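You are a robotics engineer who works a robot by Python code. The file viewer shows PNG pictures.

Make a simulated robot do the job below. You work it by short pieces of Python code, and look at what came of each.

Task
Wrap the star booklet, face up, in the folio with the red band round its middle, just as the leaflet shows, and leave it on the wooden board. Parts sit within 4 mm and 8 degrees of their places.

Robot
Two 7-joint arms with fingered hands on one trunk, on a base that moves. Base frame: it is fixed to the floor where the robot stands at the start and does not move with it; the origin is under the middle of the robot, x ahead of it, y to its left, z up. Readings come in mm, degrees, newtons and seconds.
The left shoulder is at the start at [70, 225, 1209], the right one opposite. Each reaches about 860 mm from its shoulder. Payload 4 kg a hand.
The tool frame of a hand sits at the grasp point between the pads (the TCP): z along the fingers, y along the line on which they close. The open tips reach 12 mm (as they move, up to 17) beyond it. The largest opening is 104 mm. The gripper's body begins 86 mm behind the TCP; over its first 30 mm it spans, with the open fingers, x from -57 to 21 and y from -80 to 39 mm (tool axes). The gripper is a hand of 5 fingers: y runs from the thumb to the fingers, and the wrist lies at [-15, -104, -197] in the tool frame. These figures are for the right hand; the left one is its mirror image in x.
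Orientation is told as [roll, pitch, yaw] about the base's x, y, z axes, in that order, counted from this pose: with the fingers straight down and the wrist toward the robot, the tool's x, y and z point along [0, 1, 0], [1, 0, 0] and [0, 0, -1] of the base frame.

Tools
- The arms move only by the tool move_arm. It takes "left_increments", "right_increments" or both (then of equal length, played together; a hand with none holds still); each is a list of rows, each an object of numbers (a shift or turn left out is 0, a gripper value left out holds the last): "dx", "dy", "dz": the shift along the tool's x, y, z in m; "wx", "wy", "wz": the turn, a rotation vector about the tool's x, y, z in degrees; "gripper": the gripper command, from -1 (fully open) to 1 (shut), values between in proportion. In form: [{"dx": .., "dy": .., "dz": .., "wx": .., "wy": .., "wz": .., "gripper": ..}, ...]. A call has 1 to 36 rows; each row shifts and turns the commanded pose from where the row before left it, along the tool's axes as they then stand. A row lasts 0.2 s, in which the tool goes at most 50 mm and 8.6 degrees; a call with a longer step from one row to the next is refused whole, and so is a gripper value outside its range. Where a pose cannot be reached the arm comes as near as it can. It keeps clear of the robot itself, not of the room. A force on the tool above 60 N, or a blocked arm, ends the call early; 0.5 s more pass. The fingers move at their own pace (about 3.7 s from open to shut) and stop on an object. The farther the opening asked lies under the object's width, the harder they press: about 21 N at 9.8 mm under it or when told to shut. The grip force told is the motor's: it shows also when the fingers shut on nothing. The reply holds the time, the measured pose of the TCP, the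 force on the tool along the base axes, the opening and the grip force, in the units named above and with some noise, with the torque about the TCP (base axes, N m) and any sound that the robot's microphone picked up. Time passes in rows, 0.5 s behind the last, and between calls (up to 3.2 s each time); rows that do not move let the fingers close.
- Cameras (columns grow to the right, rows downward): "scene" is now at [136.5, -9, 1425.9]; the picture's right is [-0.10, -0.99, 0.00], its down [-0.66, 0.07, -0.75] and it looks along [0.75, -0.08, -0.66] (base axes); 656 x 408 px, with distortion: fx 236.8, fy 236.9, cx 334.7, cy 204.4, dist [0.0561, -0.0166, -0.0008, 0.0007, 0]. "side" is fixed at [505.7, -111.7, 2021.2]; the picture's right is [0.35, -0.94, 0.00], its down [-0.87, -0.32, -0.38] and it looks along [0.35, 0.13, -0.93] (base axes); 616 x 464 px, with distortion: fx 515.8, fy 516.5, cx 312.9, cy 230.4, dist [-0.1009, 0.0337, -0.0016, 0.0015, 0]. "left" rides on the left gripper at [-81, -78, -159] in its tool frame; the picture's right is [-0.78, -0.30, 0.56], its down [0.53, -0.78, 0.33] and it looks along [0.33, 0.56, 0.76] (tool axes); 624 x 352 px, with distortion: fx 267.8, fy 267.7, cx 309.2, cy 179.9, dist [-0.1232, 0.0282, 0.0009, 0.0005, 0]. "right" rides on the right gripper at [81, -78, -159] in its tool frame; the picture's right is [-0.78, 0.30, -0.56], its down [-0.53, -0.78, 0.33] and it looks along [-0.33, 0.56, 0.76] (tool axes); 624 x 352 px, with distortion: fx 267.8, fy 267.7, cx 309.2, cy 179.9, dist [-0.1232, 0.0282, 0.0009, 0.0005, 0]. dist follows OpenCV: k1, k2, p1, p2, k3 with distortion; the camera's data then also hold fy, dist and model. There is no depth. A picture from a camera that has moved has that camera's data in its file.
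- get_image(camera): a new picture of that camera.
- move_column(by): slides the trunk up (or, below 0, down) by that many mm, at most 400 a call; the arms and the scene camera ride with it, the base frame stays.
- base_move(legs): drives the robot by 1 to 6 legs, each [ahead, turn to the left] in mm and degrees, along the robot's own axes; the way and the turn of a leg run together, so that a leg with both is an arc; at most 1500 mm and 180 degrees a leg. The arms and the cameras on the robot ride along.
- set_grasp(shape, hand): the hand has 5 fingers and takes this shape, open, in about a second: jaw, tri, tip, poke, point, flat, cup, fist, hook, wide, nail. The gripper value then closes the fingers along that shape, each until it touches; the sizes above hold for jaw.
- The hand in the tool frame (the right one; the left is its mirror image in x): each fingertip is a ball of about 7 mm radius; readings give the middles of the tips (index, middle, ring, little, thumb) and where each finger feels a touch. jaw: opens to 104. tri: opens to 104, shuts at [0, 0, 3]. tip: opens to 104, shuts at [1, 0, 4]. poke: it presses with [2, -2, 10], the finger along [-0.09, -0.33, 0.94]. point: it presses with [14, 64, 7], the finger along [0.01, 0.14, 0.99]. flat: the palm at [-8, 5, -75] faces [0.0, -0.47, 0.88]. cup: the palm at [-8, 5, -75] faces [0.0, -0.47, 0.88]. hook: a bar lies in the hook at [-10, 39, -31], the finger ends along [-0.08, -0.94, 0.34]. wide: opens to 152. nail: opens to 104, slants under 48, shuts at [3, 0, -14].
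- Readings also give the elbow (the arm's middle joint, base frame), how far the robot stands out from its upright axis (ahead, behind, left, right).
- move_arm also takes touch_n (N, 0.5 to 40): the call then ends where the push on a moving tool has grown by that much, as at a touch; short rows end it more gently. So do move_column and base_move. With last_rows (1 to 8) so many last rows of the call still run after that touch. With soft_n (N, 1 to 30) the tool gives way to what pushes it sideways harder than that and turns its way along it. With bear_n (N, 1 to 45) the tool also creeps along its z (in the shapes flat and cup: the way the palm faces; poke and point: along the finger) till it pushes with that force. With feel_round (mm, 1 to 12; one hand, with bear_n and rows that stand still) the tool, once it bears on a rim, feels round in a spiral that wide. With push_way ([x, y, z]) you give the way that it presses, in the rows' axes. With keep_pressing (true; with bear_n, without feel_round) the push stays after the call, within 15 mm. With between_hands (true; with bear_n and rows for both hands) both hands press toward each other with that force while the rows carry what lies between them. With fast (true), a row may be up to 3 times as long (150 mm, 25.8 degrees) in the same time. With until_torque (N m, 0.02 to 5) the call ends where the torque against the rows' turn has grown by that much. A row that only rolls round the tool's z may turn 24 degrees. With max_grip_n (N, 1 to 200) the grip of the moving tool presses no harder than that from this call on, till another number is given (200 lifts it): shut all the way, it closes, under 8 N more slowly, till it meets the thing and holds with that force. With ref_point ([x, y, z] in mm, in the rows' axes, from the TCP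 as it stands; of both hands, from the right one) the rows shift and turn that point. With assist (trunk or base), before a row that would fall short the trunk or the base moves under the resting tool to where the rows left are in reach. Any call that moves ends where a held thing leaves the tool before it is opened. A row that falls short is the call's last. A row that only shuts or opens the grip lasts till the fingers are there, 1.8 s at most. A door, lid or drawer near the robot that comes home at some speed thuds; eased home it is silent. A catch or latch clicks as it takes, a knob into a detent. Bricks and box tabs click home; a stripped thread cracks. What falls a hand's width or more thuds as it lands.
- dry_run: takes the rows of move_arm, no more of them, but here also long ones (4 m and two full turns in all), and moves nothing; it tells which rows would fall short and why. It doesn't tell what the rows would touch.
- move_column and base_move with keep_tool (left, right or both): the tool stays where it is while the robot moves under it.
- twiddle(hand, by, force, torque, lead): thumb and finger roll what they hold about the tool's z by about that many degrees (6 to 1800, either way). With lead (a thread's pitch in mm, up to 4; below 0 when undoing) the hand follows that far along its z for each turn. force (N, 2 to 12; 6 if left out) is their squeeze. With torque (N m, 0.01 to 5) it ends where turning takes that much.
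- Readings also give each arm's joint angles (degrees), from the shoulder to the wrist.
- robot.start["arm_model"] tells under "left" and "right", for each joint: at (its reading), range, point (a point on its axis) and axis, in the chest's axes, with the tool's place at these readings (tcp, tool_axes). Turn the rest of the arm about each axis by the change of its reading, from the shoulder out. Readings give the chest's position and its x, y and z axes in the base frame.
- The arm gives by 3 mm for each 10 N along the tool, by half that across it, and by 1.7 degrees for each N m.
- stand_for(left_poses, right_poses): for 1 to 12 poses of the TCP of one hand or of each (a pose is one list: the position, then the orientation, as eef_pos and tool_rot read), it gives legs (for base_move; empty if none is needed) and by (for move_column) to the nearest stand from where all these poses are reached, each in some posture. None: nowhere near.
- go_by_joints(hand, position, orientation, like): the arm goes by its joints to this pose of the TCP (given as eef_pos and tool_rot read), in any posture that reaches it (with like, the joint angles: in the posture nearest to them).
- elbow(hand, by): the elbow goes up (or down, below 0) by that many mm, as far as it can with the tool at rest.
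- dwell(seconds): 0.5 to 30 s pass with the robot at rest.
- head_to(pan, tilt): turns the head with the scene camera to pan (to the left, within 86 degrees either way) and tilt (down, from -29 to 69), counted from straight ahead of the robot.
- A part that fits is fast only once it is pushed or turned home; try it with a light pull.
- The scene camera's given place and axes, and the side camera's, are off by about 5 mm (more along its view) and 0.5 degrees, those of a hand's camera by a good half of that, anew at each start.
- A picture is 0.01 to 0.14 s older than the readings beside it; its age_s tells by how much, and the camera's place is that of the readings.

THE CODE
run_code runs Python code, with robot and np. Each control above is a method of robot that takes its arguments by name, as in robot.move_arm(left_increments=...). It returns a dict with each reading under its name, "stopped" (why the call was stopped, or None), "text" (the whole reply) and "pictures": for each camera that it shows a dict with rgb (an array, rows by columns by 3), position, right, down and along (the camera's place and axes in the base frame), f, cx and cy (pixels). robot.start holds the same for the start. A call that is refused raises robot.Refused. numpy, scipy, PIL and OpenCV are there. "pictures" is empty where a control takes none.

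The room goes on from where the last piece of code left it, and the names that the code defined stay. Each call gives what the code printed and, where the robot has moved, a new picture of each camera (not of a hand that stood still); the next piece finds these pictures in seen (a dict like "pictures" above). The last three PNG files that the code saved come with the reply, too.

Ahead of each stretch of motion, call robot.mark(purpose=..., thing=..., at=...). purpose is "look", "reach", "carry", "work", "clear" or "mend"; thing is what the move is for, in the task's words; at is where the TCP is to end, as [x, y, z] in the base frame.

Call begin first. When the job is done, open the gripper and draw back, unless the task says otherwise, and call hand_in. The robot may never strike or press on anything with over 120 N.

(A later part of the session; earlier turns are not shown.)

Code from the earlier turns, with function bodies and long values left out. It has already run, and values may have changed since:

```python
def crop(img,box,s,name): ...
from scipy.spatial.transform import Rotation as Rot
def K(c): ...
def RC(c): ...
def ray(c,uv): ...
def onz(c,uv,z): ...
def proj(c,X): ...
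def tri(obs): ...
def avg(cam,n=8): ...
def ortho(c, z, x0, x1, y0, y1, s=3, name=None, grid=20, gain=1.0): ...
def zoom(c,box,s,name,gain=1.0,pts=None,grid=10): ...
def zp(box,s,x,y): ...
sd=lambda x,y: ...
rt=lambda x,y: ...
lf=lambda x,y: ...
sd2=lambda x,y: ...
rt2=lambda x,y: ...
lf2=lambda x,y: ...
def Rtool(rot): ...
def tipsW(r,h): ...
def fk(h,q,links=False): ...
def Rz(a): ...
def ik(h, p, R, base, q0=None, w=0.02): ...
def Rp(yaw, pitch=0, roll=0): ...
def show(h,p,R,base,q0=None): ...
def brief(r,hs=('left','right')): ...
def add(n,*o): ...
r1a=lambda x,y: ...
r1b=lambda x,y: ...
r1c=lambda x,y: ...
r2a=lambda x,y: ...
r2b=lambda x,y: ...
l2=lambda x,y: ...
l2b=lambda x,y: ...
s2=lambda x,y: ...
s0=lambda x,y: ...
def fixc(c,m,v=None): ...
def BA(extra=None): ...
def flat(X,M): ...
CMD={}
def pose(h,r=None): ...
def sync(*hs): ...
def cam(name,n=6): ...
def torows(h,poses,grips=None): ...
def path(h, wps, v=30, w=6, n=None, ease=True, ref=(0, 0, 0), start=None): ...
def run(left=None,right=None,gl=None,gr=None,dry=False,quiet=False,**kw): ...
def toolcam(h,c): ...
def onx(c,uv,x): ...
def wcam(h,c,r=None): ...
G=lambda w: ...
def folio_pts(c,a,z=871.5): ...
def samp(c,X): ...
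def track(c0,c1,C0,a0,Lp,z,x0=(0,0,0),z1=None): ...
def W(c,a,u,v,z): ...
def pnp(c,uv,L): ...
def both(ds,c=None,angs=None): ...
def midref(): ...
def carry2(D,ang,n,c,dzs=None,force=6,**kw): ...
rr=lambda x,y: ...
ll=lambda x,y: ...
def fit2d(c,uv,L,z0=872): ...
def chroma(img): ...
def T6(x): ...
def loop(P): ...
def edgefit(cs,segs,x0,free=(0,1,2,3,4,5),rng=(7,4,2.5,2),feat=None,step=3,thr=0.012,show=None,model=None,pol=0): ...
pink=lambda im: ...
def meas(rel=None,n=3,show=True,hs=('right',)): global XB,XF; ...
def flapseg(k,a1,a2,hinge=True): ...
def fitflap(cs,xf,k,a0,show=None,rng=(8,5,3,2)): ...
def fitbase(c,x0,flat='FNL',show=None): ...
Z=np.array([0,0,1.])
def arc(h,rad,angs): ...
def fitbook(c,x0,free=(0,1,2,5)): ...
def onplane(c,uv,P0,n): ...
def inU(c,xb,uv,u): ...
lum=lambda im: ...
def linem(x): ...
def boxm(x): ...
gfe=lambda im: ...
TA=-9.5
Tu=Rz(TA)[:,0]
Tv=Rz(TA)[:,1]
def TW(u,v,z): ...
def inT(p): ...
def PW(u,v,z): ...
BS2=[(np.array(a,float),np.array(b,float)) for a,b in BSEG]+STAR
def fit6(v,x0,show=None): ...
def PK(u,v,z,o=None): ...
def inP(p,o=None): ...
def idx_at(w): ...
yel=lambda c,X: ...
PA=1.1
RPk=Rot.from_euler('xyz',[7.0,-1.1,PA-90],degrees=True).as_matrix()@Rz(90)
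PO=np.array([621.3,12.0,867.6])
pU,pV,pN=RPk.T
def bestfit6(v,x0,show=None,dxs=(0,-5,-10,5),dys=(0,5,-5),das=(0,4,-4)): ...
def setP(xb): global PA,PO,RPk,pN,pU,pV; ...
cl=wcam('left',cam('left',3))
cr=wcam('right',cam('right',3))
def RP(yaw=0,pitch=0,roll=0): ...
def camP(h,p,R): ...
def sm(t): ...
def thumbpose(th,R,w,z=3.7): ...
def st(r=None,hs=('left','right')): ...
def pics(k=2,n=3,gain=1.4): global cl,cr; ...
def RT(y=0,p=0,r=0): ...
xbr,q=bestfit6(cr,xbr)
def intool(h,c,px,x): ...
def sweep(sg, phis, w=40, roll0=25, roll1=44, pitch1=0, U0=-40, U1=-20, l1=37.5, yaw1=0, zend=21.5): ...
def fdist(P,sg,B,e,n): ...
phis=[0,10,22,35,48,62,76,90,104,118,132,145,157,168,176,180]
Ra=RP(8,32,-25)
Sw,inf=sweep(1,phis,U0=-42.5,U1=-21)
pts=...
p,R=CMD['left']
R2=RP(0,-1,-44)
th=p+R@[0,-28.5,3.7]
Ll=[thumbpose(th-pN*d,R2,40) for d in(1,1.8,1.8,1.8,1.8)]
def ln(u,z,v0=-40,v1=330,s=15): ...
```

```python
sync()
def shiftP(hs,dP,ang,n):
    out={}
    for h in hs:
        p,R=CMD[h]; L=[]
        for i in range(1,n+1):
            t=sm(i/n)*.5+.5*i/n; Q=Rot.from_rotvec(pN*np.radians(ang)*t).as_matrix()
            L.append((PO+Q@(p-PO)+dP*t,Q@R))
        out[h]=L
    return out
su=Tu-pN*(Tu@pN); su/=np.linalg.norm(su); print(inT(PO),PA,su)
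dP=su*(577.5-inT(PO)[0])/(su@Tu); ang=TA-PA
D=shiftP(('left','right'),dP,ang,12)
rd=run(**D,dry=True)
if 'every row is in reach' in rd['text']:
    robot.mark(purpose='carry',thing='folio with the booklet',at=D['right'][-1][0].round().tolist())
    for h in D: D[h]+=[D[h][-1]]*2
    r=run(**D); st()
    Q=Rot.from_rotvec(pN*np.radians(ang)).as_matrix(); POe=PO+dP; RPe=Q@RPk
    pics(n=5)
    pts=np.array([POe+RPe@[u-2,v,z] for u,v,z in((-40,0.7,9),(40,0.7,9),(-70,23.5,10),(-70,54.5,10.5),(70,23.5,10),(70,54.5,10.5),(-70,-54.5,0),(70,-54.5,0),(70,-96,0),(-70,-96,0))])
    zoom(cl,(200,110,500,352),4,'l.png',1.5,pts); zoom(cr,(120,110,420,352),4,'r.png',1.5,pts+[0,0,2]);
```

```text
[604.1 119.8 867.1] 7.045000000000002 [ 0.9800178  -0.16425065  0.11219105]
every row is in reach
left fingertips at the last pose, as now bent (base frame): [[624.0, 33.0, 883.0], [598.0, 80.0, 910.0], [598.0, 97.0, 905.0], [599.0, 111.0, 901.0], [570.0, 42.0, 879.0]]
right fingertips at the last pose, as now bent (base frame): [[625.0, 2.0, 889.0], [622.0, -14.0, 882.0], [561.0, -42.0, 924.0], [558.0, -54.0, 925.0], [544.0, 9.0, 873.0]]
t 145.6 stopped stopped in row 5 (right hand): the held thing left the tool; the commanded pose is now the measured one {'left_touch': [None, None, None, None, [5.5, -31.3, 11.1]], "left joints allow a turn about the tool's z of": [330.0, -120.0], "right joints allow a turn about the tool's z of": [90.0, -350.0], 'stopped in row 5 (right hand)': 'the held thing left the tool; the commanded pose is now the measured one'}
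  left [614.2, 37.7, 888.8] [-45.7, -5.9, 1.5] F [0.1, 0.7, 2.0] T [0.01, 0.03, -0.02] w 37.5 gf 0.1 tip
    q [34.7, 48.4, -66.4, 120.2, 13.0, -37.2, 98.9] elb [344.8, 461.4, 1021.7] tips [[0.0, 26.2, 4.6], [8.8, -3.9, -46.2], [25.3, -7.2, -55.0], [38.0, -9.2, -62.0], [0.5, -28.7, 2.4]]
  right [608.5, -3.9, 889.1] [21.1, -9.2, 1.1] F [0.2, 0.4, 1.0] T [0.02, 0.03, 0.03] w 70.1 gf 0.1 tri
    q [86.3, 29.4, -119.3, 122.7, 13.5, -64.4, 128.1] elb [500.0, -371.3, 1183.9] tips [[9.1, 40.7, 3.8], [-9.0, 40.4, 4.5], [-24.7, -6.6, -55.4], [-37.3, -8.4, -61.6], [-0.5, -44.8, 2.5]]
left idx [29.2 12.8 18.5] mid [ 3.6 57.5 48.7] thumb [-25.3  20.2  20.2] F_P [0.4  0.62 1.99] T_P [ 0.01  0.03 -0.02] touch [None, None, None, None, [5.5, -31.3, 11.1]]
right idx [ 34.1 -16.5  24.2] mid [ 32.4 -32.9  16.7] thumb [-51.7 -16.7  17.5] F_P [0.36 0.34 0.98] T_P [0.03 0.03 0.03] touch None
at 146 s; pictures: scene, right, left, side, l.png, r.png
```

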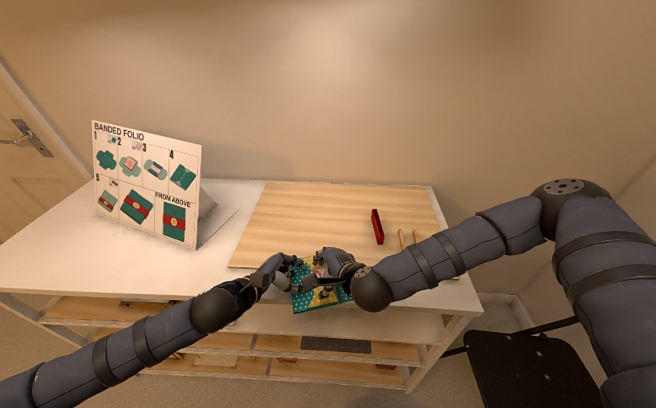

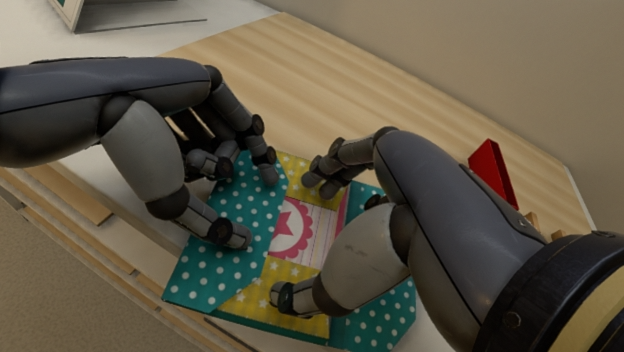

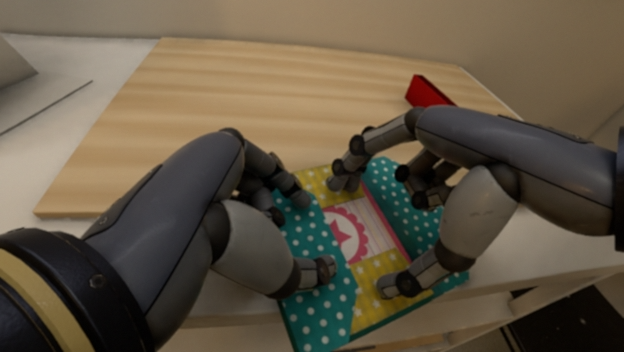

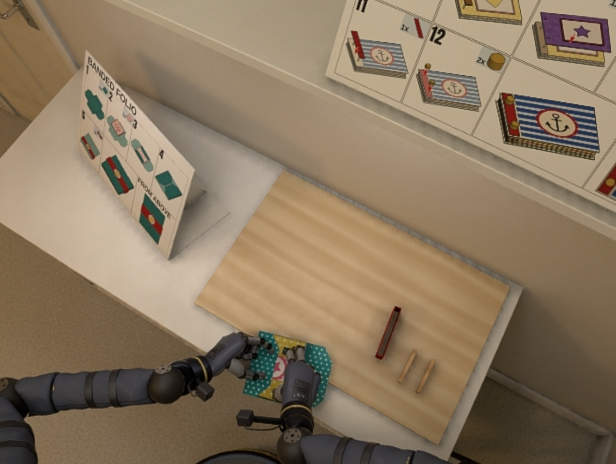

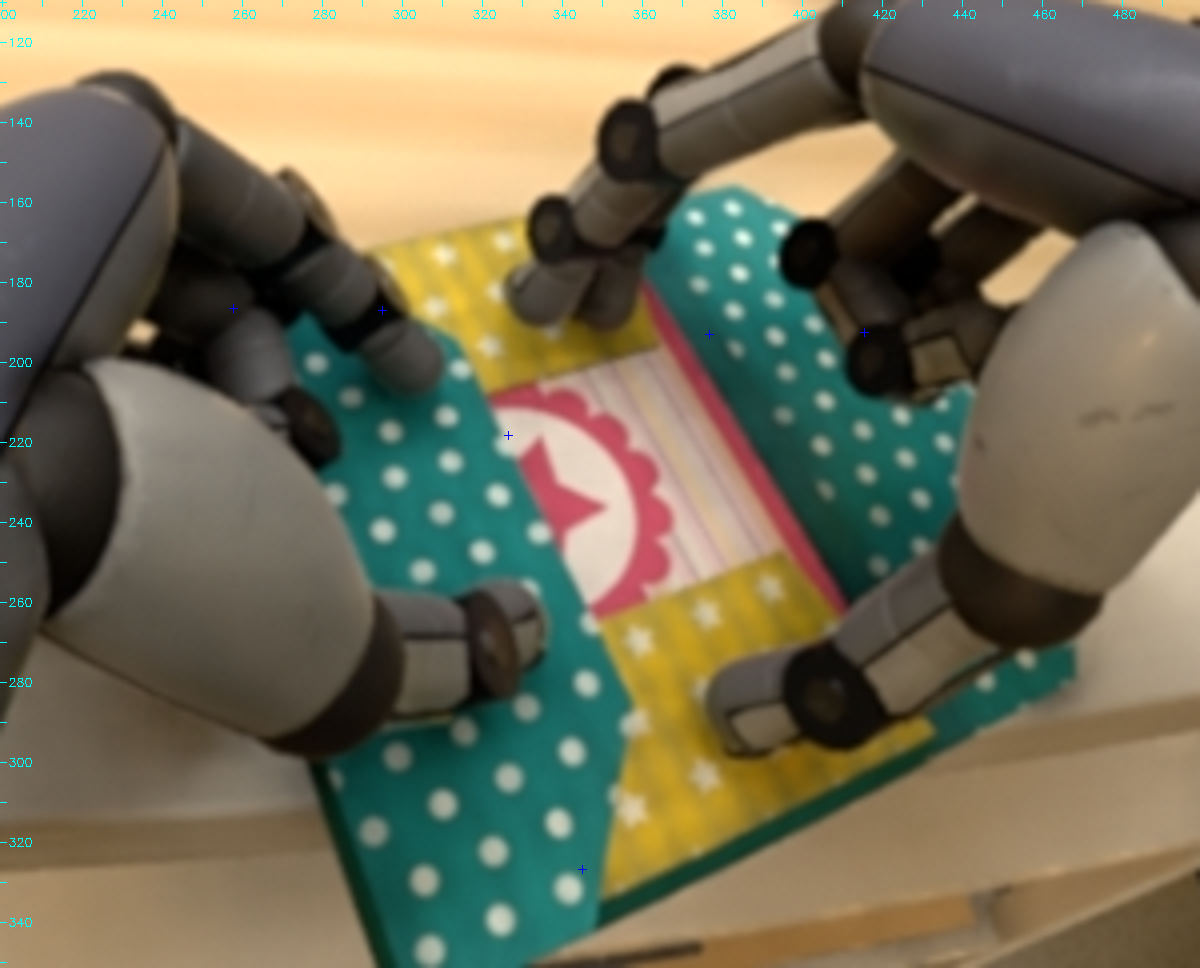

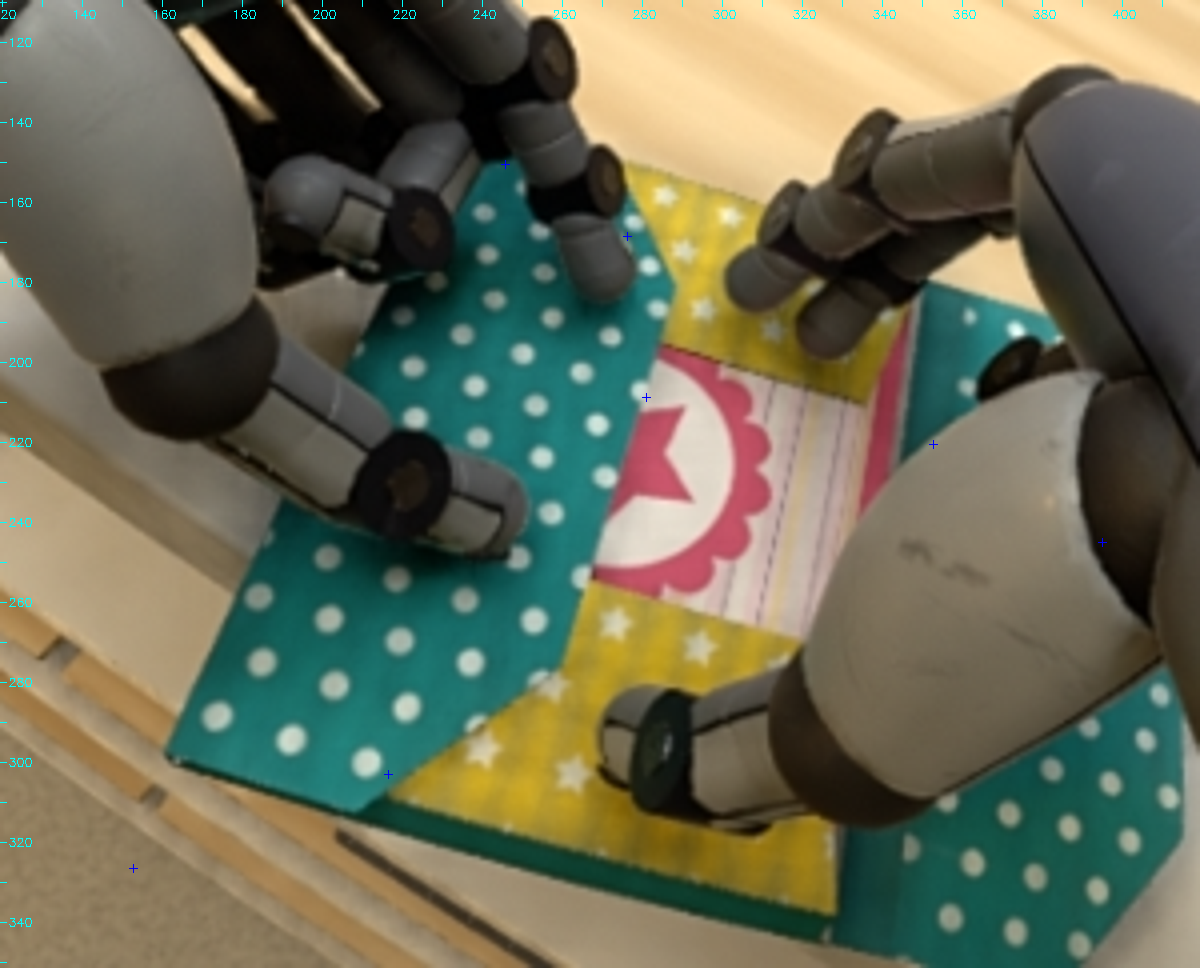

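```python
PO0=PO.copy(); RP0=RPk.copy()
def fr(x):  # dU,dV,dz,yaw of the folio in the ramp's plane
    return PO0+RP0@np.array(x[:3],float), RP0@Rz(x[3])
def lflap(sg,sh=0,ze=9.5,zh=11):
    z=lambda v: ze+(zh-ze)*v/54.5
    P=[(70,54.5),(70,23.5),(40,.7),(-40,.7),(-70,23.5),(-70,54.5)]
    P=[(u,sg*(v+sh),z(v)) for u,v in P]; return [(P[i],P[i+1]) for i in range(5)]
def oflap(sg):
    P=[(70,54.5),(70,96),(40,118.8),(-40,118.8),(-70,96),(-70,-20)]
    P=[(u,sg*v,0) for u,v in P]; return [(P[i],P[i+1]) for i in range(5)]
def teal(rgb):
    s=rgb.sum(2)+20; return (rgb[...,1]+rgb[...,2]-2*rgb[...,0])/s
def m1(x):
    o,R=fr(x); return np.array(lflap(1,x[4])+oflap(-1),float)@R.T+o
for c,nm,dz in((cl,'l.png',0),(cr,'r.png',2)):
    print(edgefit(c,None,[-3,0,dz,0,-1],free=(0,1,3,4),feat=teal,model=m1,thr=.05,rng=(6,3,2),show=nm))
print(edgefit([cl,cr],None,[-3,0,1,0,-1],free=(0,1,2,3,4),feat=teal,model=m1,thr=.05,rng=(6,3,2)))
print(edgefit(cr,BS2,xbr,free=(0,1,5),feat=pink,pol=-1,rng=(5,3,2),thr=.04),xbr)
```

```text
(array([-2.17,  1.87,  0.  , -0.75, -3.33]), (55, 161, 0.31))
(array([-2.45, -2.85,  2.  , -0.89,  0.78]), (88, 161, 0.21))
(array([-2.22, -4.18, -1.04, -0.9 ,  2.16]), (104, 322, 0.53))
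(array([614.42,  17.96, 875.06,   6.24,  -1.63, -84.07]), (74, 247, 0.24)) [614.89  18.57 875.06   6.24  -1.63 -82.99]
at 146 s; pictures: l.png, r.png
```

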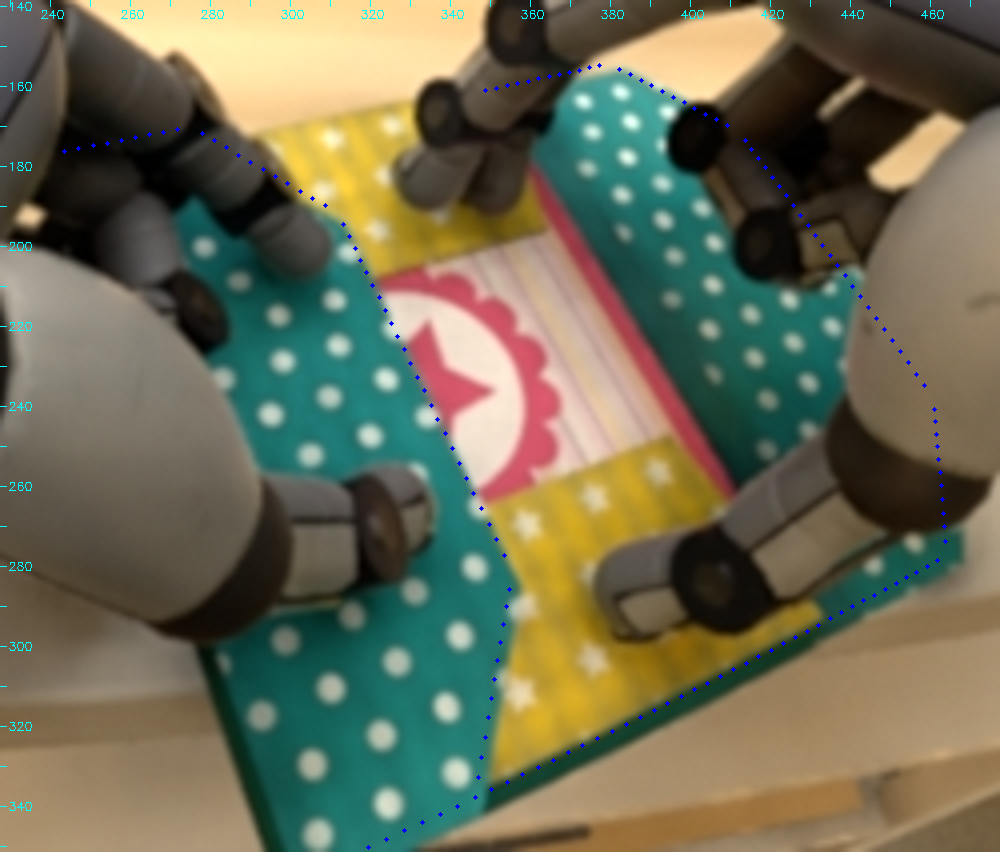

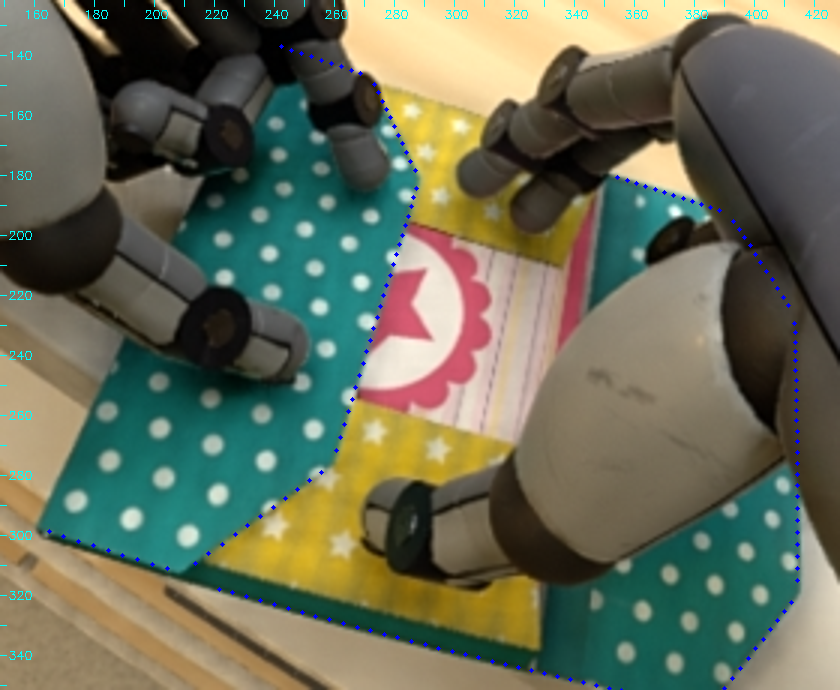

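```python
def setF(x):
    global PO,RPk,pU,pV,pN,PA
    PO,RPk=fr(x); pU,pV,pN=RPk.T; PA=np.degrees(np.arctan2(pU[1],pU[0]))
xF=np.array([-2.4,-0.7,0,-0.9]); setF(xF); sync()
p,R=CMD['left']
Ll=[(p-pN*d,R) for d in(1.2,2.2,2.2,2.2)]
robot.mark(purpose='work',thing='left long flap of the folio',at=Ll[-1][0].round().tolist())
r=run(left=Ll,bear_n=6,keep_pressing=True,push_way=(R.T@-pN).tolist()); st()
for U in(-26,-23,-20): print(U,inT(PK(U,-130,0)),inT(PK(U,-126,0)),inT(PK(U,-119,0)))
Rb=RP(-14,24,25)
B1=thumbpose(PK(-26,-133,22),Rb,40); B2=thumbpose(PK(-24,-131,7),Rb,40)
p0,R0=CMD['right']
Lr=path('right',[(p0+pN*12-pV*6,None),(PK(-6,-95,45),RP(-11,18,24)),B1,B2],v=20,w=4); print(len(Lr))
for nm,v in(('idx',(8.6,27,4)),('mid',(-9,28,4)),('IP',(0,-42,-16))): print(nm,inP(B2[0]+Rb@np.array(v)),inT(B2[0]+Rb@np.array(v)))
run(right=Lr,gr=G(40),dry=True);
```

```text
t 146.9 stopped None {'left_mean force': [-1.58, 2.06, 6.21], 'left_still pressing with': 6, 'left_touch': [[5.1, 29.3, 11.0], None, None, None, [5.0, -30.7, 10.7]], 'right_mean force': [-0.11, -0.49, -0.18], "left joints allow a turn about the tool's z of": [330.0, -120.0]}
  left [613.8, 38.5, 887.5] [-45.8, -5.9, 1.5] F [-1.5, 1.9, 4.6] T [-0.01, 0.12, -0.06] w 43.0 gf 0.7 tip
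    q [34.5, 48.4, -66.5, 120.0, 13.0, -36.8, 98.8] elb [343.6, 460.1, 1021.2] tips [[-0.6, 26.6, 3.3], [8.8, -3.9, -46.2], [25.3, -7.2, -55.0], [38.0, -9.2, -62.0], [-0.7, -29.5, 3.0]]
left idx [31.3 15.4 18.6] mid [ 4.6 59.2 47.4] thumb [-24.5  20.2  19.3] F_P [-0.66  2.04  6.38] T_P [-0.    0.12 -0.06] touch [[5.1, 29.3, 11.0], None, None, None, [5.0, -30.7, 10.7]]
right idx [ 36.6 -13.7  24.8] mid [ 36.1 -31.   17.6] thumb [-45.2 -15.4  17.5] F_P [-0.18 -0.47 -0.17] T_P [ 0.02 -0.01  0.01] touch None
-26 [612.2 -13.8 867.8] [611.1  -9.9 867.6] [609.2  -3.2 867.4]
-23 [615.  -13.  868.1] [613.9  -9.1 868. ] [612.1  -2.4 867.8]
-20 [617.9 -12.2 868.4] [616.8  -8.3 868.3] [614.9  -1.6 868.1]
11
idx [  24.9 -144.9   30.8] [661.4 -14.4 904.4]
mid [  21.9 -160.7   23.8] [663.6 -30.4 897.5]
IP [ -45.  -131.2   18.3] [592.2 -20.1 883.9]
every row is in reach
right fingertips at the last pose, as now bent (base frame): [[660.0, -126.0, 910.0], [660.0, -143.0, 903.0], [586.0, -162.0, 920.0], [580.0, -175.0, 919.0], [591.0, -111.0, 869.0]]
at 147 s; pictures: scene, right, left, side
```

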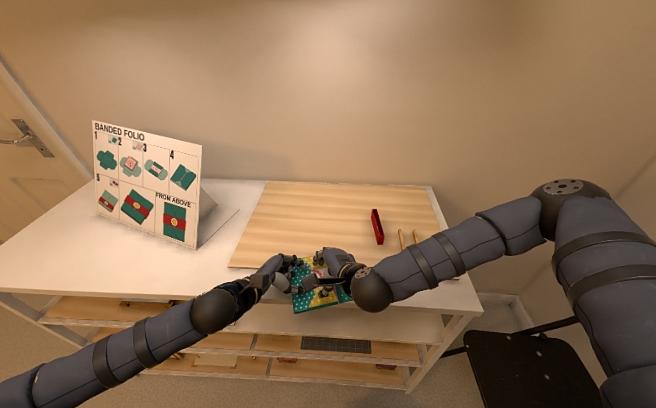

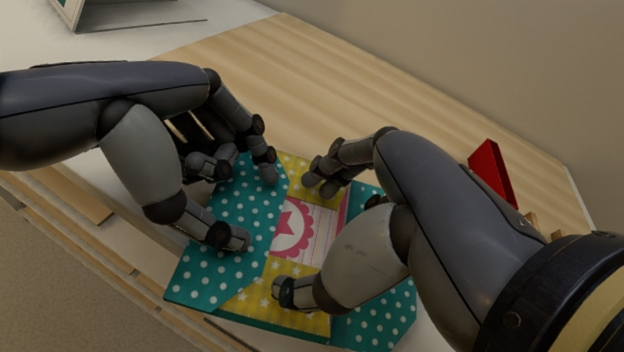

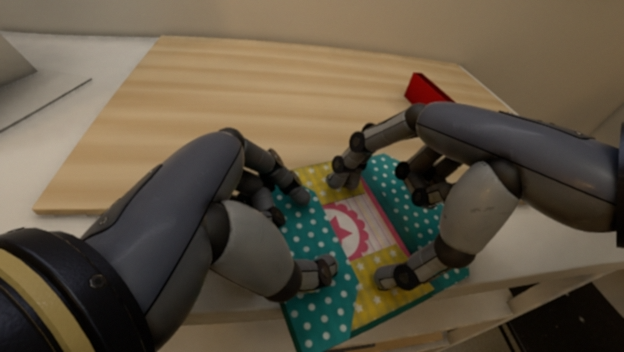

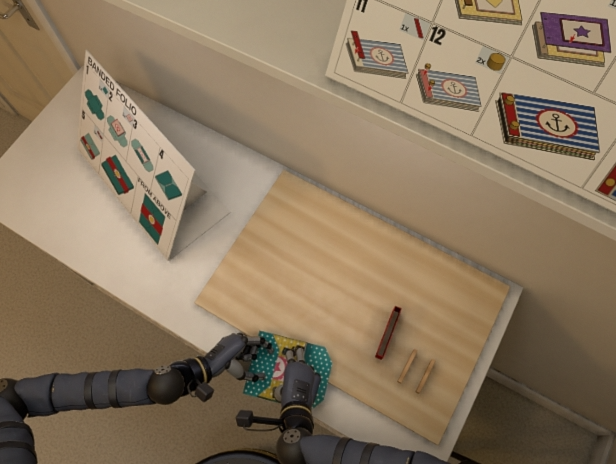

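```python
B1=thumbpose(PK(-21,-133,22),Rb,40); B2=thumbpose(PK(-19.5,-131,5.5),Rb,40)
sync('right'); p0,R0=CMD['right']
Lr=path('right',[(p0+pN*12-pV*6,None),(PK(-3,-95,45),RP(-11,18,24)),B1,B2],v=20,w=4)
robot.mark(purpose='reach',thing='right long flap of the folio',at=Lr[-1][0].round().tolist())
r=run(right=Lr,gr=[None,None]+[G(40)]*(len(Lr)-2)); st()
pics(n=5)
print(inT(tipsW(r,'right')[4]))
pts=np.array([PK(u,v,0) for u,v in((-40,-118.8),(40,-118.8),(-70,-96),(70,-96),(-70,-54.5))]+[tipsW(r,'right')[4]])
zoom(cl,(340,130,560,320),5,'l.png',1.5,pts); zoom(cr,(130,110,400,352),4,'r.png',1.5,pts+[0,0,2]);
print(edgefit(cr,None,xF.tolist()+[-1],free=(0,1,2,3,4),feat=teal,model=m1,thr=.05,rng=(6,3,2)))
```

```text
t 149.7 stopped None {'left_still pressing with': 6, 'left_touch': [[4.5, 27.1, 10.7], None, None, None, [3.5, -29.6, 11.8]], "right joints allow a turn about the tool's z of": [90.0, -120.0]}
  right [627.5, -127.2, 889.1] [28.2, -28.0, -19.1] F [-0.6, 0.1, -0.1] T [0.0, 0.0, -0.01] w 40.4 gf 0.1 tri
    q [73.2, 45.3, -122.1, 127.2, -21.3, -81.7, 140.0] elb [438.3, -446.1, 1128.1] tips [[8.9, 26.8, 4.3], [-8.5, 27.3, 4.8], [-24.5, -6.6, -56.2], [-37.3, -8.4, -61.6], [0.9, -29.0, 2.4]]
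left idx [30.7 14.  18.3] mid [ 4.9 60.1 48.6] thumb [-21.8  19.2  18.9] F_P [-0.44  0.05  5.99] T_P [-0.01  0.02 -0.01] touch [[4.5, 27.1, 10.7], None, None, None, [3.5, -29.6, 11.8]]
right idx [  27.3 -147.3   28.2] mid [  24.1 -162.7   20.6] thumb [ -22.5 -133.1    5.8] F_P [-0.59  0.17 -0.03] T_P [-0.    0.   -0.01] touch None
[615.7 -15.8 874. ]
(array([-2.55, -3.18,  0.81, -0.59,  0.74]), (89, 161, 0.21))
at 150 s; pictures: scene, right, left, side, l.png, r.png
```

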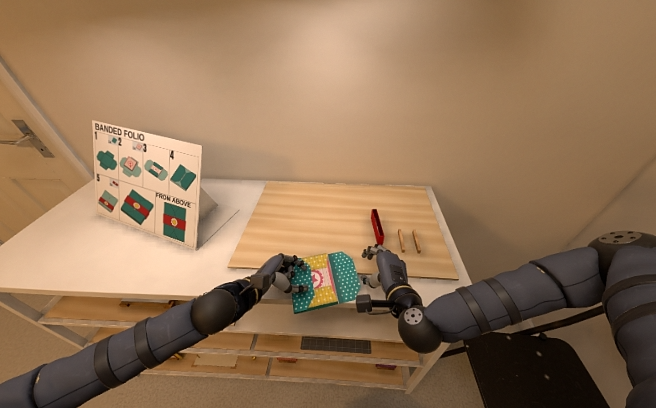

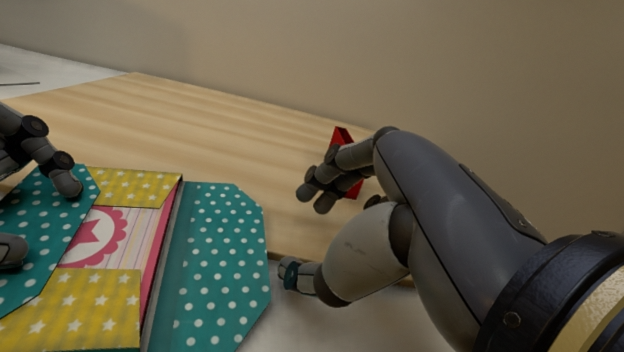

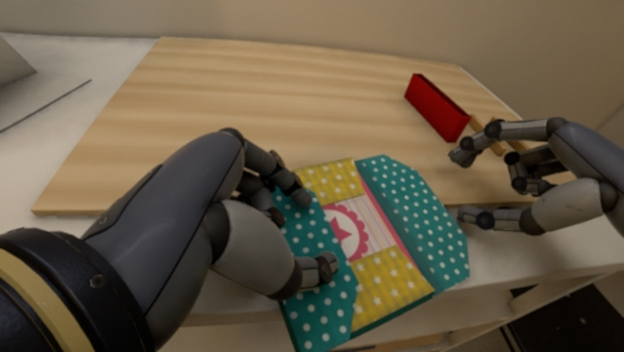

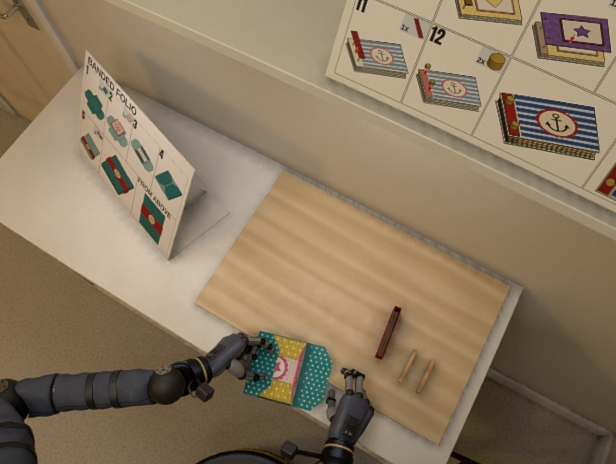

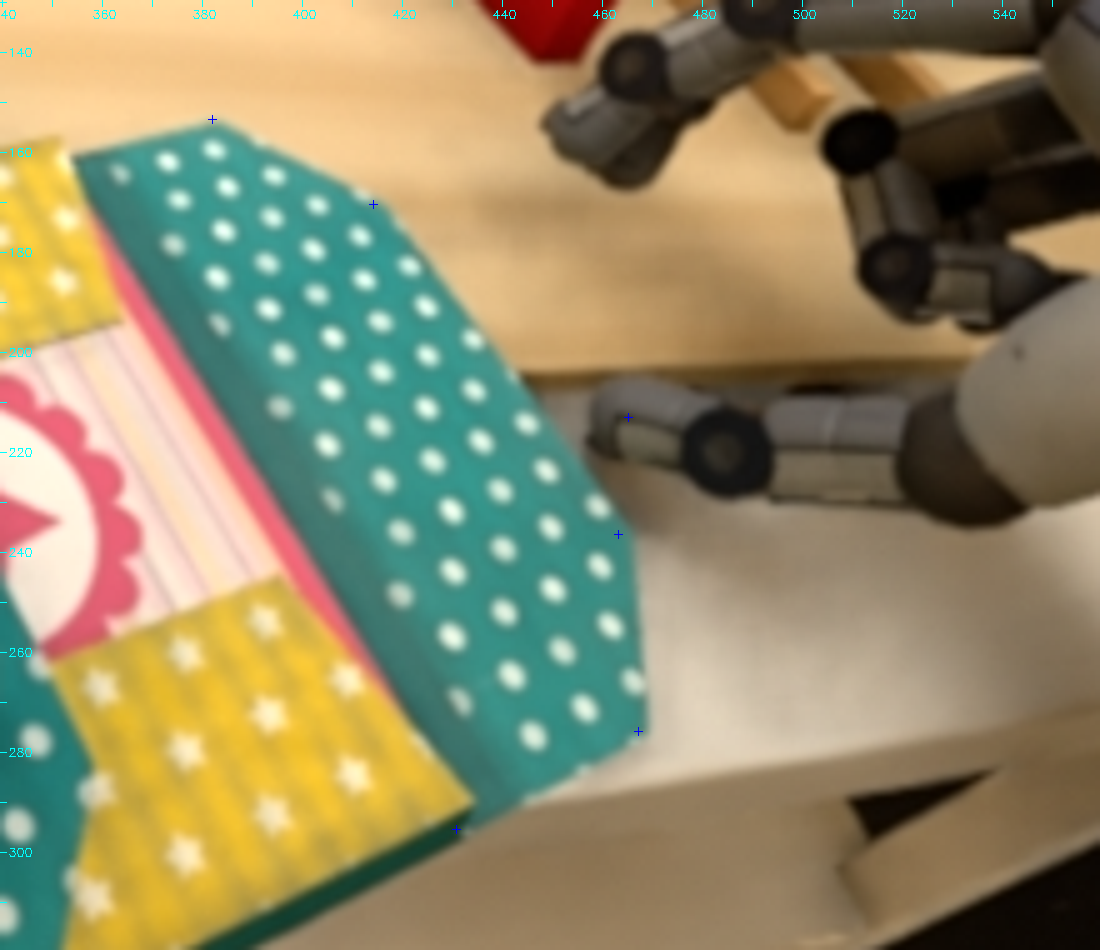

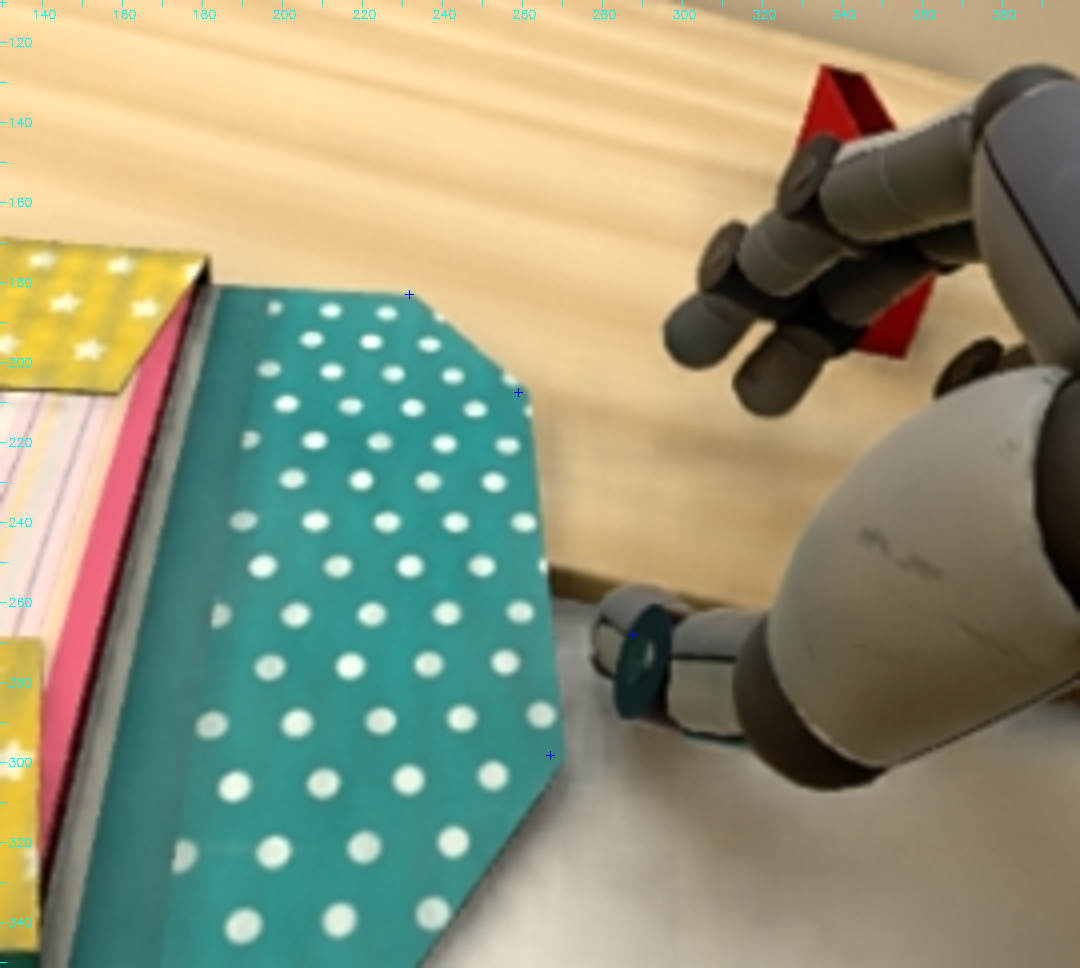

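```python
sync('right'); p,R=CMD['right']
Lr=[(p+pU*2.8*min(1,i/2)+pV*2*min(1,i/2)-Z*1.2*i,R) for i in range(1,7)]
r=run(right=Lr,touch_n=1.5); st(); print(inT(tipsW(r,'right')[4]))
```

```text
t 151.6 stopped stopped in row 6 (right hand): the force on the tool changed by as much as was asked; the commanded pose now lies on the row's line, as far along as the tool got {'left_still pressing with': 6, 'left_touch': [[3.7, 26.8, 11.4], None, None, None, [4.4, -28.7, 11.9]], 'right_touch': [None, None, None, None, [-5.0, -28.5, 10.5]], "right joints allow a turn about the tool's z of": [90.0, -120.0], 'stopped in row 6 (right hand)': "the force on the tool changed by as much as was asked; the commanded pose now lies on the row's line, as far along as the tool got"}
  right [630.5, -122.6, 886.0] [28.2, -28.0, -19.1] F [0.1, 0.1, 0.4] T [0.0, 0.02, -0.02] w 39.6 gf 0.1 tri
    q [70.6, 45.3, -119.4, 126.0, -21.7, -80.9, 138.5] elb [433.5, -446.1, 1119.8] tips [[8.9, 26.8, 4.3], [-8.5, 27.3, 4.8], [-24.5, -6.6, -56.2], [-37.3, -8.4, -61.6], [-0.6, -27.1, 2.8]]
left idx [30.7 14.  18.3] mid [ 4.9 60.1 48.6] thumb [-21.8  19.2  18.9] F_P [0.05 0.92 4.95] T_P [-0.01 -0.03  0.  ] touch [[3.7, 26.8, 11.4], None, None, None, [4.4, -28.7, 11.9]]
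right idx [  30.5 -143.    24.9] mid [  27.3 -158.4   17.3] thumb [ -17.9 -130.7    2.2] F_P [0.15 0.08 0.39] T_P [ 0.    0.02 -0.02] touch [None, None, None, None, [-5.0, -28.5, 10.5]]
[619.9 -12.3 870.8]
at 152 s; pictures: scene, right, side
```

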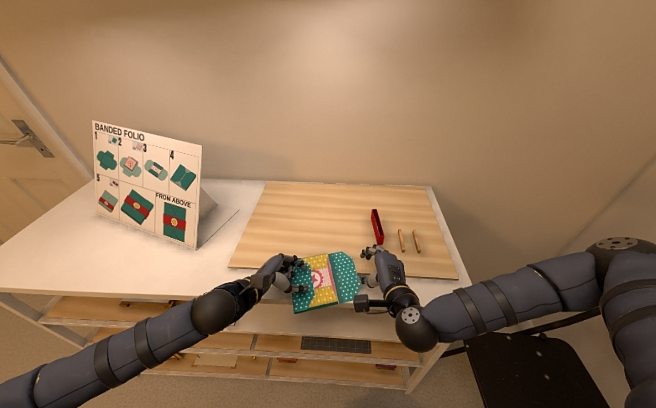

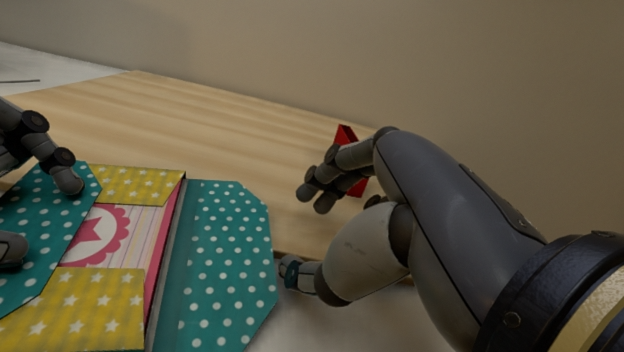

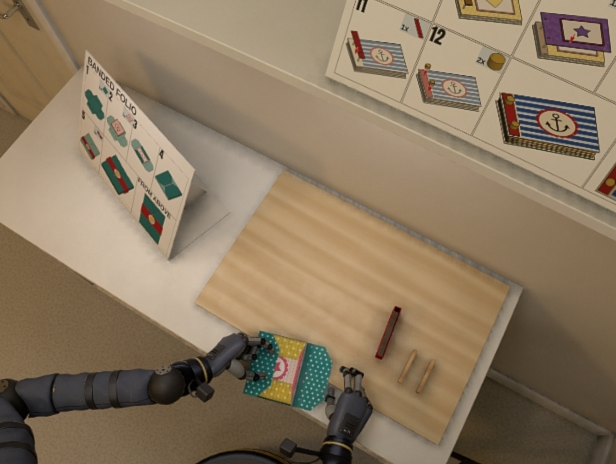

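```python
sync('right'); p,R=CMD['right']
d=(Tv+pV*[1,1,0]); d/=np.linalg.norm(d)
Lr=[(p+d*0.9*i+Z*0.2,R) for i in range(1,7)]; Lr+=[Lr[-1]]*2
robot.mark(purpose='work',thing='right long flap of the folio',at=PK(-10,-25,25).round().tolist())
r=run(right=Lr,touch_n=1.8); st(); print(inT(tipsW(r,'right')[4]))
pics(n=5)
pts=np.array([PK(u,v,0) for u,v in((-40,-121),(40,-121))]+[tipsW(r,'right')[4]])
zoom(cl,(410,170,520,260),9,'l.png',1.5,pts); zoom(cr,(230,220,340,320),9,'r.png',1.5,pts+[0,0,1]);
```

```text
t 153.4 stopped stopped in row 6 (right hand): the force on the tool changed by as much as was asked; the commanded pose now lies on the row's line, as far along as the tool got {'left_still pressing with': 6, 'left_touch': [[4.0, 27.1, 11.7], None, None, None, [5.4, -28.4, 11.6]], 'right_touch': [None, None, None, None, [-0.7, -31.2, 8.8]], "right joints allow a turn about the tool's z of": [90.0, -120.0], 'stopped in row 6 (right hand)': "the force on the tool changed by as much as was asked; the commanded pose now lies on the row's line, as far along as the tool got"}
  right [631.0, -119.0, 884.1] [28.3, -28.1, -19.0] F [0.0, -0.5, 0.3] T [-0.03, -0.03, 0.06] w 39.6 gf 0.0 tri
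    q [70.4, 44.6, -118.9, 125.9, -21.4, -81.3, 138.2] elb [436.2, -447.5, 1118.3] tips [[8.9, 26.8, 4.3], [-8.5, 27.3, 4.8], [-24.5, -6.6, -56.2], [-37.3, -8.4, -61.6], [-0.7, -27.6, 3.7]]
left idx [30.8 13.9 18.3] mid [ 5.  60.1 48.6] thumb [-21.7  19.2  18.9] F_P [-0.04  0.02  5.04] T_P [-0.02 -0.01 -0.01] touch [[4.0, 27.1, 11.7], None, None, None, [5.4, -28.4, 11.6]]
right idx [  31.1 -139.4   23. ] mid [  28.  -154.7   15.5] thumb [ -17.2 -126.9   -0.7] F_P [-0.02 -0.51  0.29] T_P [-0.03 -0.03  0.06] touch [None, None, None, None, [-0.7, -31.2, 8.8]]
[619.8  -8.4 867.9]
at 153 s; pictures: scene, right, side, l.png, r.png
```

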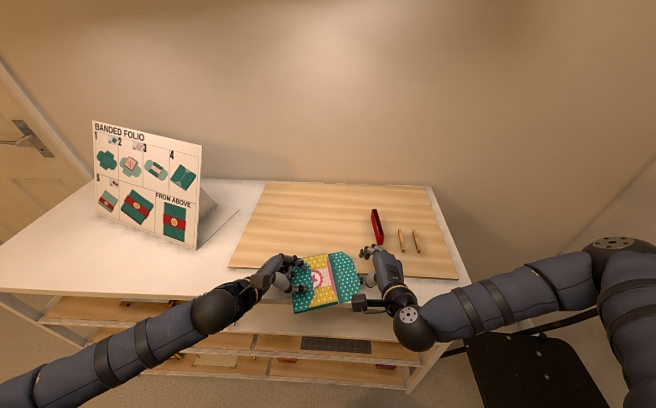

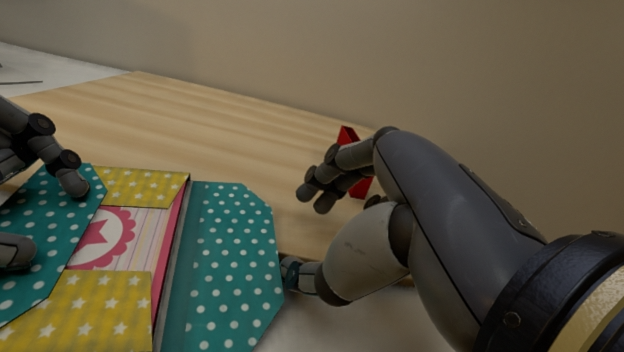

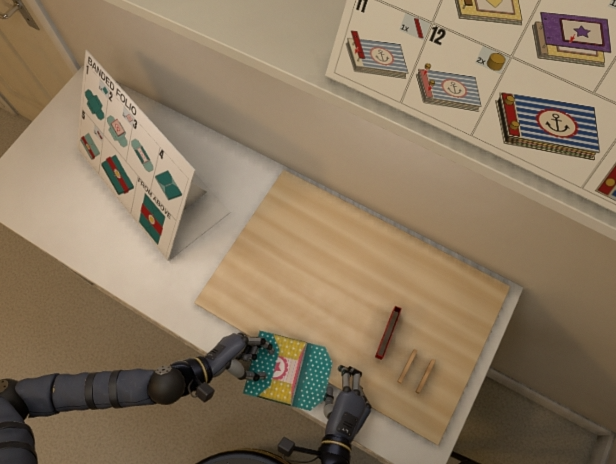

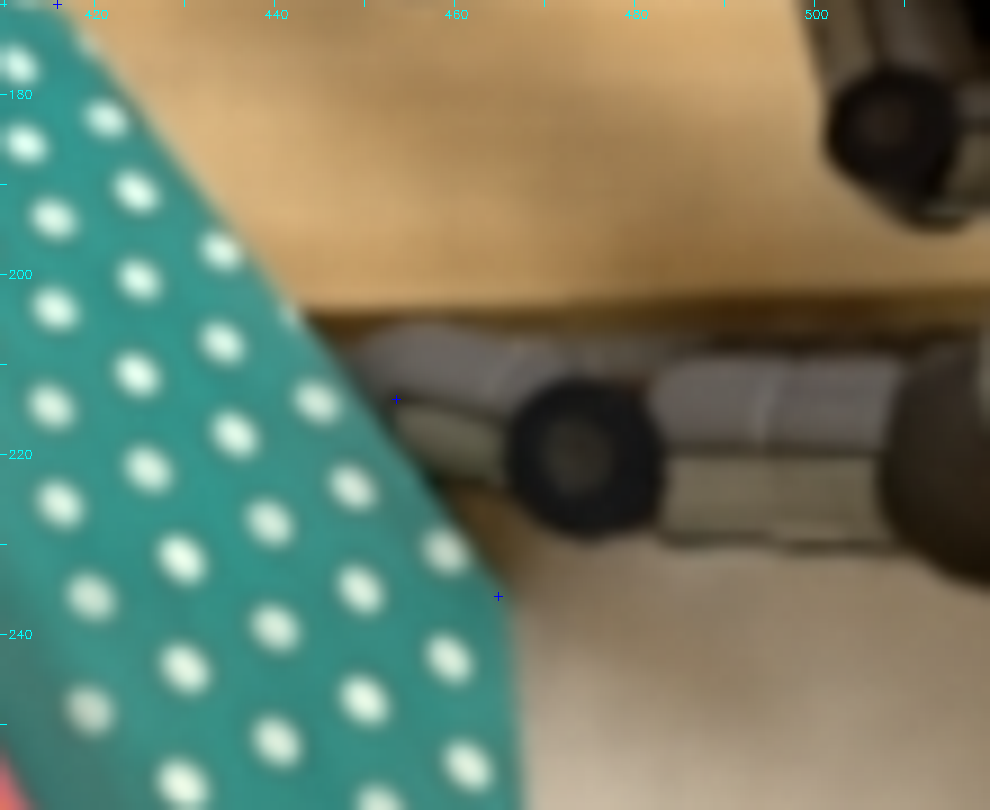

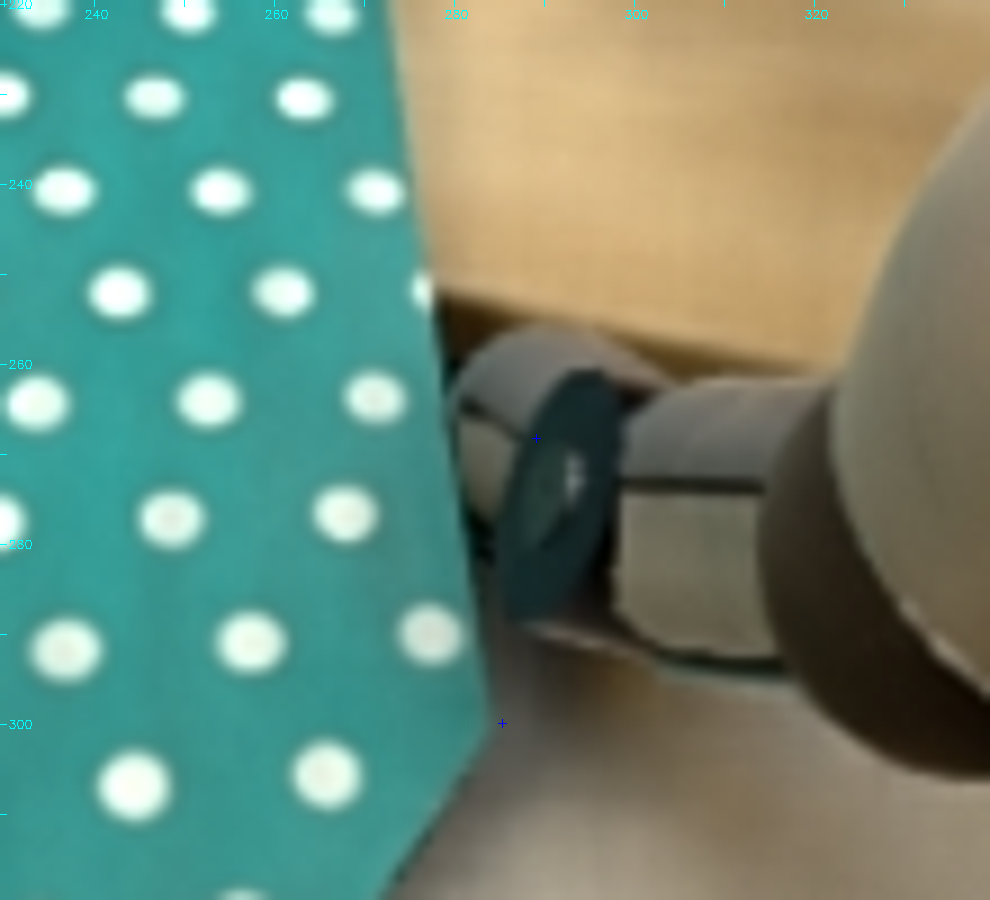

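```python
sync('right'); p,R=CMD['right']
Lr=[]
for ph,rad in((2,64.5),(6,64),(12,63.3),(19,62.3),(27,61),(35,59.3)):
    f=np.radians(ph); Lr.append((p+pV*(65-rad*np.cos(f))+pN*rad*np.sin(f),R))
r=run(right=Lr); st()
pics(n=3)
```

```text
t 155.2 stopped None {'left_still pressing with': 6, 'left_touch': [[4.3, 26.8, 11.5], None, None, None, [3.9, -29.8, 12.2]], 'right_touch': [None, None, None, None, [9.1, -33.5, -2.5]], "right joints allow a turn about the tool's z of": [70.0, -90.0]}
  right [625.5, -100.7, 918.9] [28.2, -27.9, -19.0] F [0.3, -0.8, 0.4] T [0.01, 0.0, 0.05] w 39.6 gf 0.0 tri
    q [72.0, 43.4, -115.5, 130.4, -16.8, -85.2, 134.0] elb [444.8, -437.9, 1127.2] tips [[8.9, 26.8, 4.3], [-8.5, 27.3, 4.8], [-24.5, -6.6, -56.2], [-37.3, -8.4, -61.6], [1.7, -29.3, 2.8]]
left idx [30.9 14.1 18.2] mid [ 5.1 60.3 48.5] thumb [-21.6  19.4  18.8] F_P [0.03 0.21 5.44] T_P [-0.04  0.   -0.05] touch [[4.3, 26.8, 11.5], None, None, None, [3.9, -29.8, 12.2]]
right idx [  31.5 -121.6   58.4] mid [  28.3 -136.9   50.9] thumb [ -18.2 -106.5   36. ] F_P [ 0.25 -0.84  0.35] T_P [ 0.02 -0.    0.05] touch [None, None, None, None, [9.1, -33.5, -2.5]]
at 156 s; pictures: scene, right, side, l.png, r.png
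```

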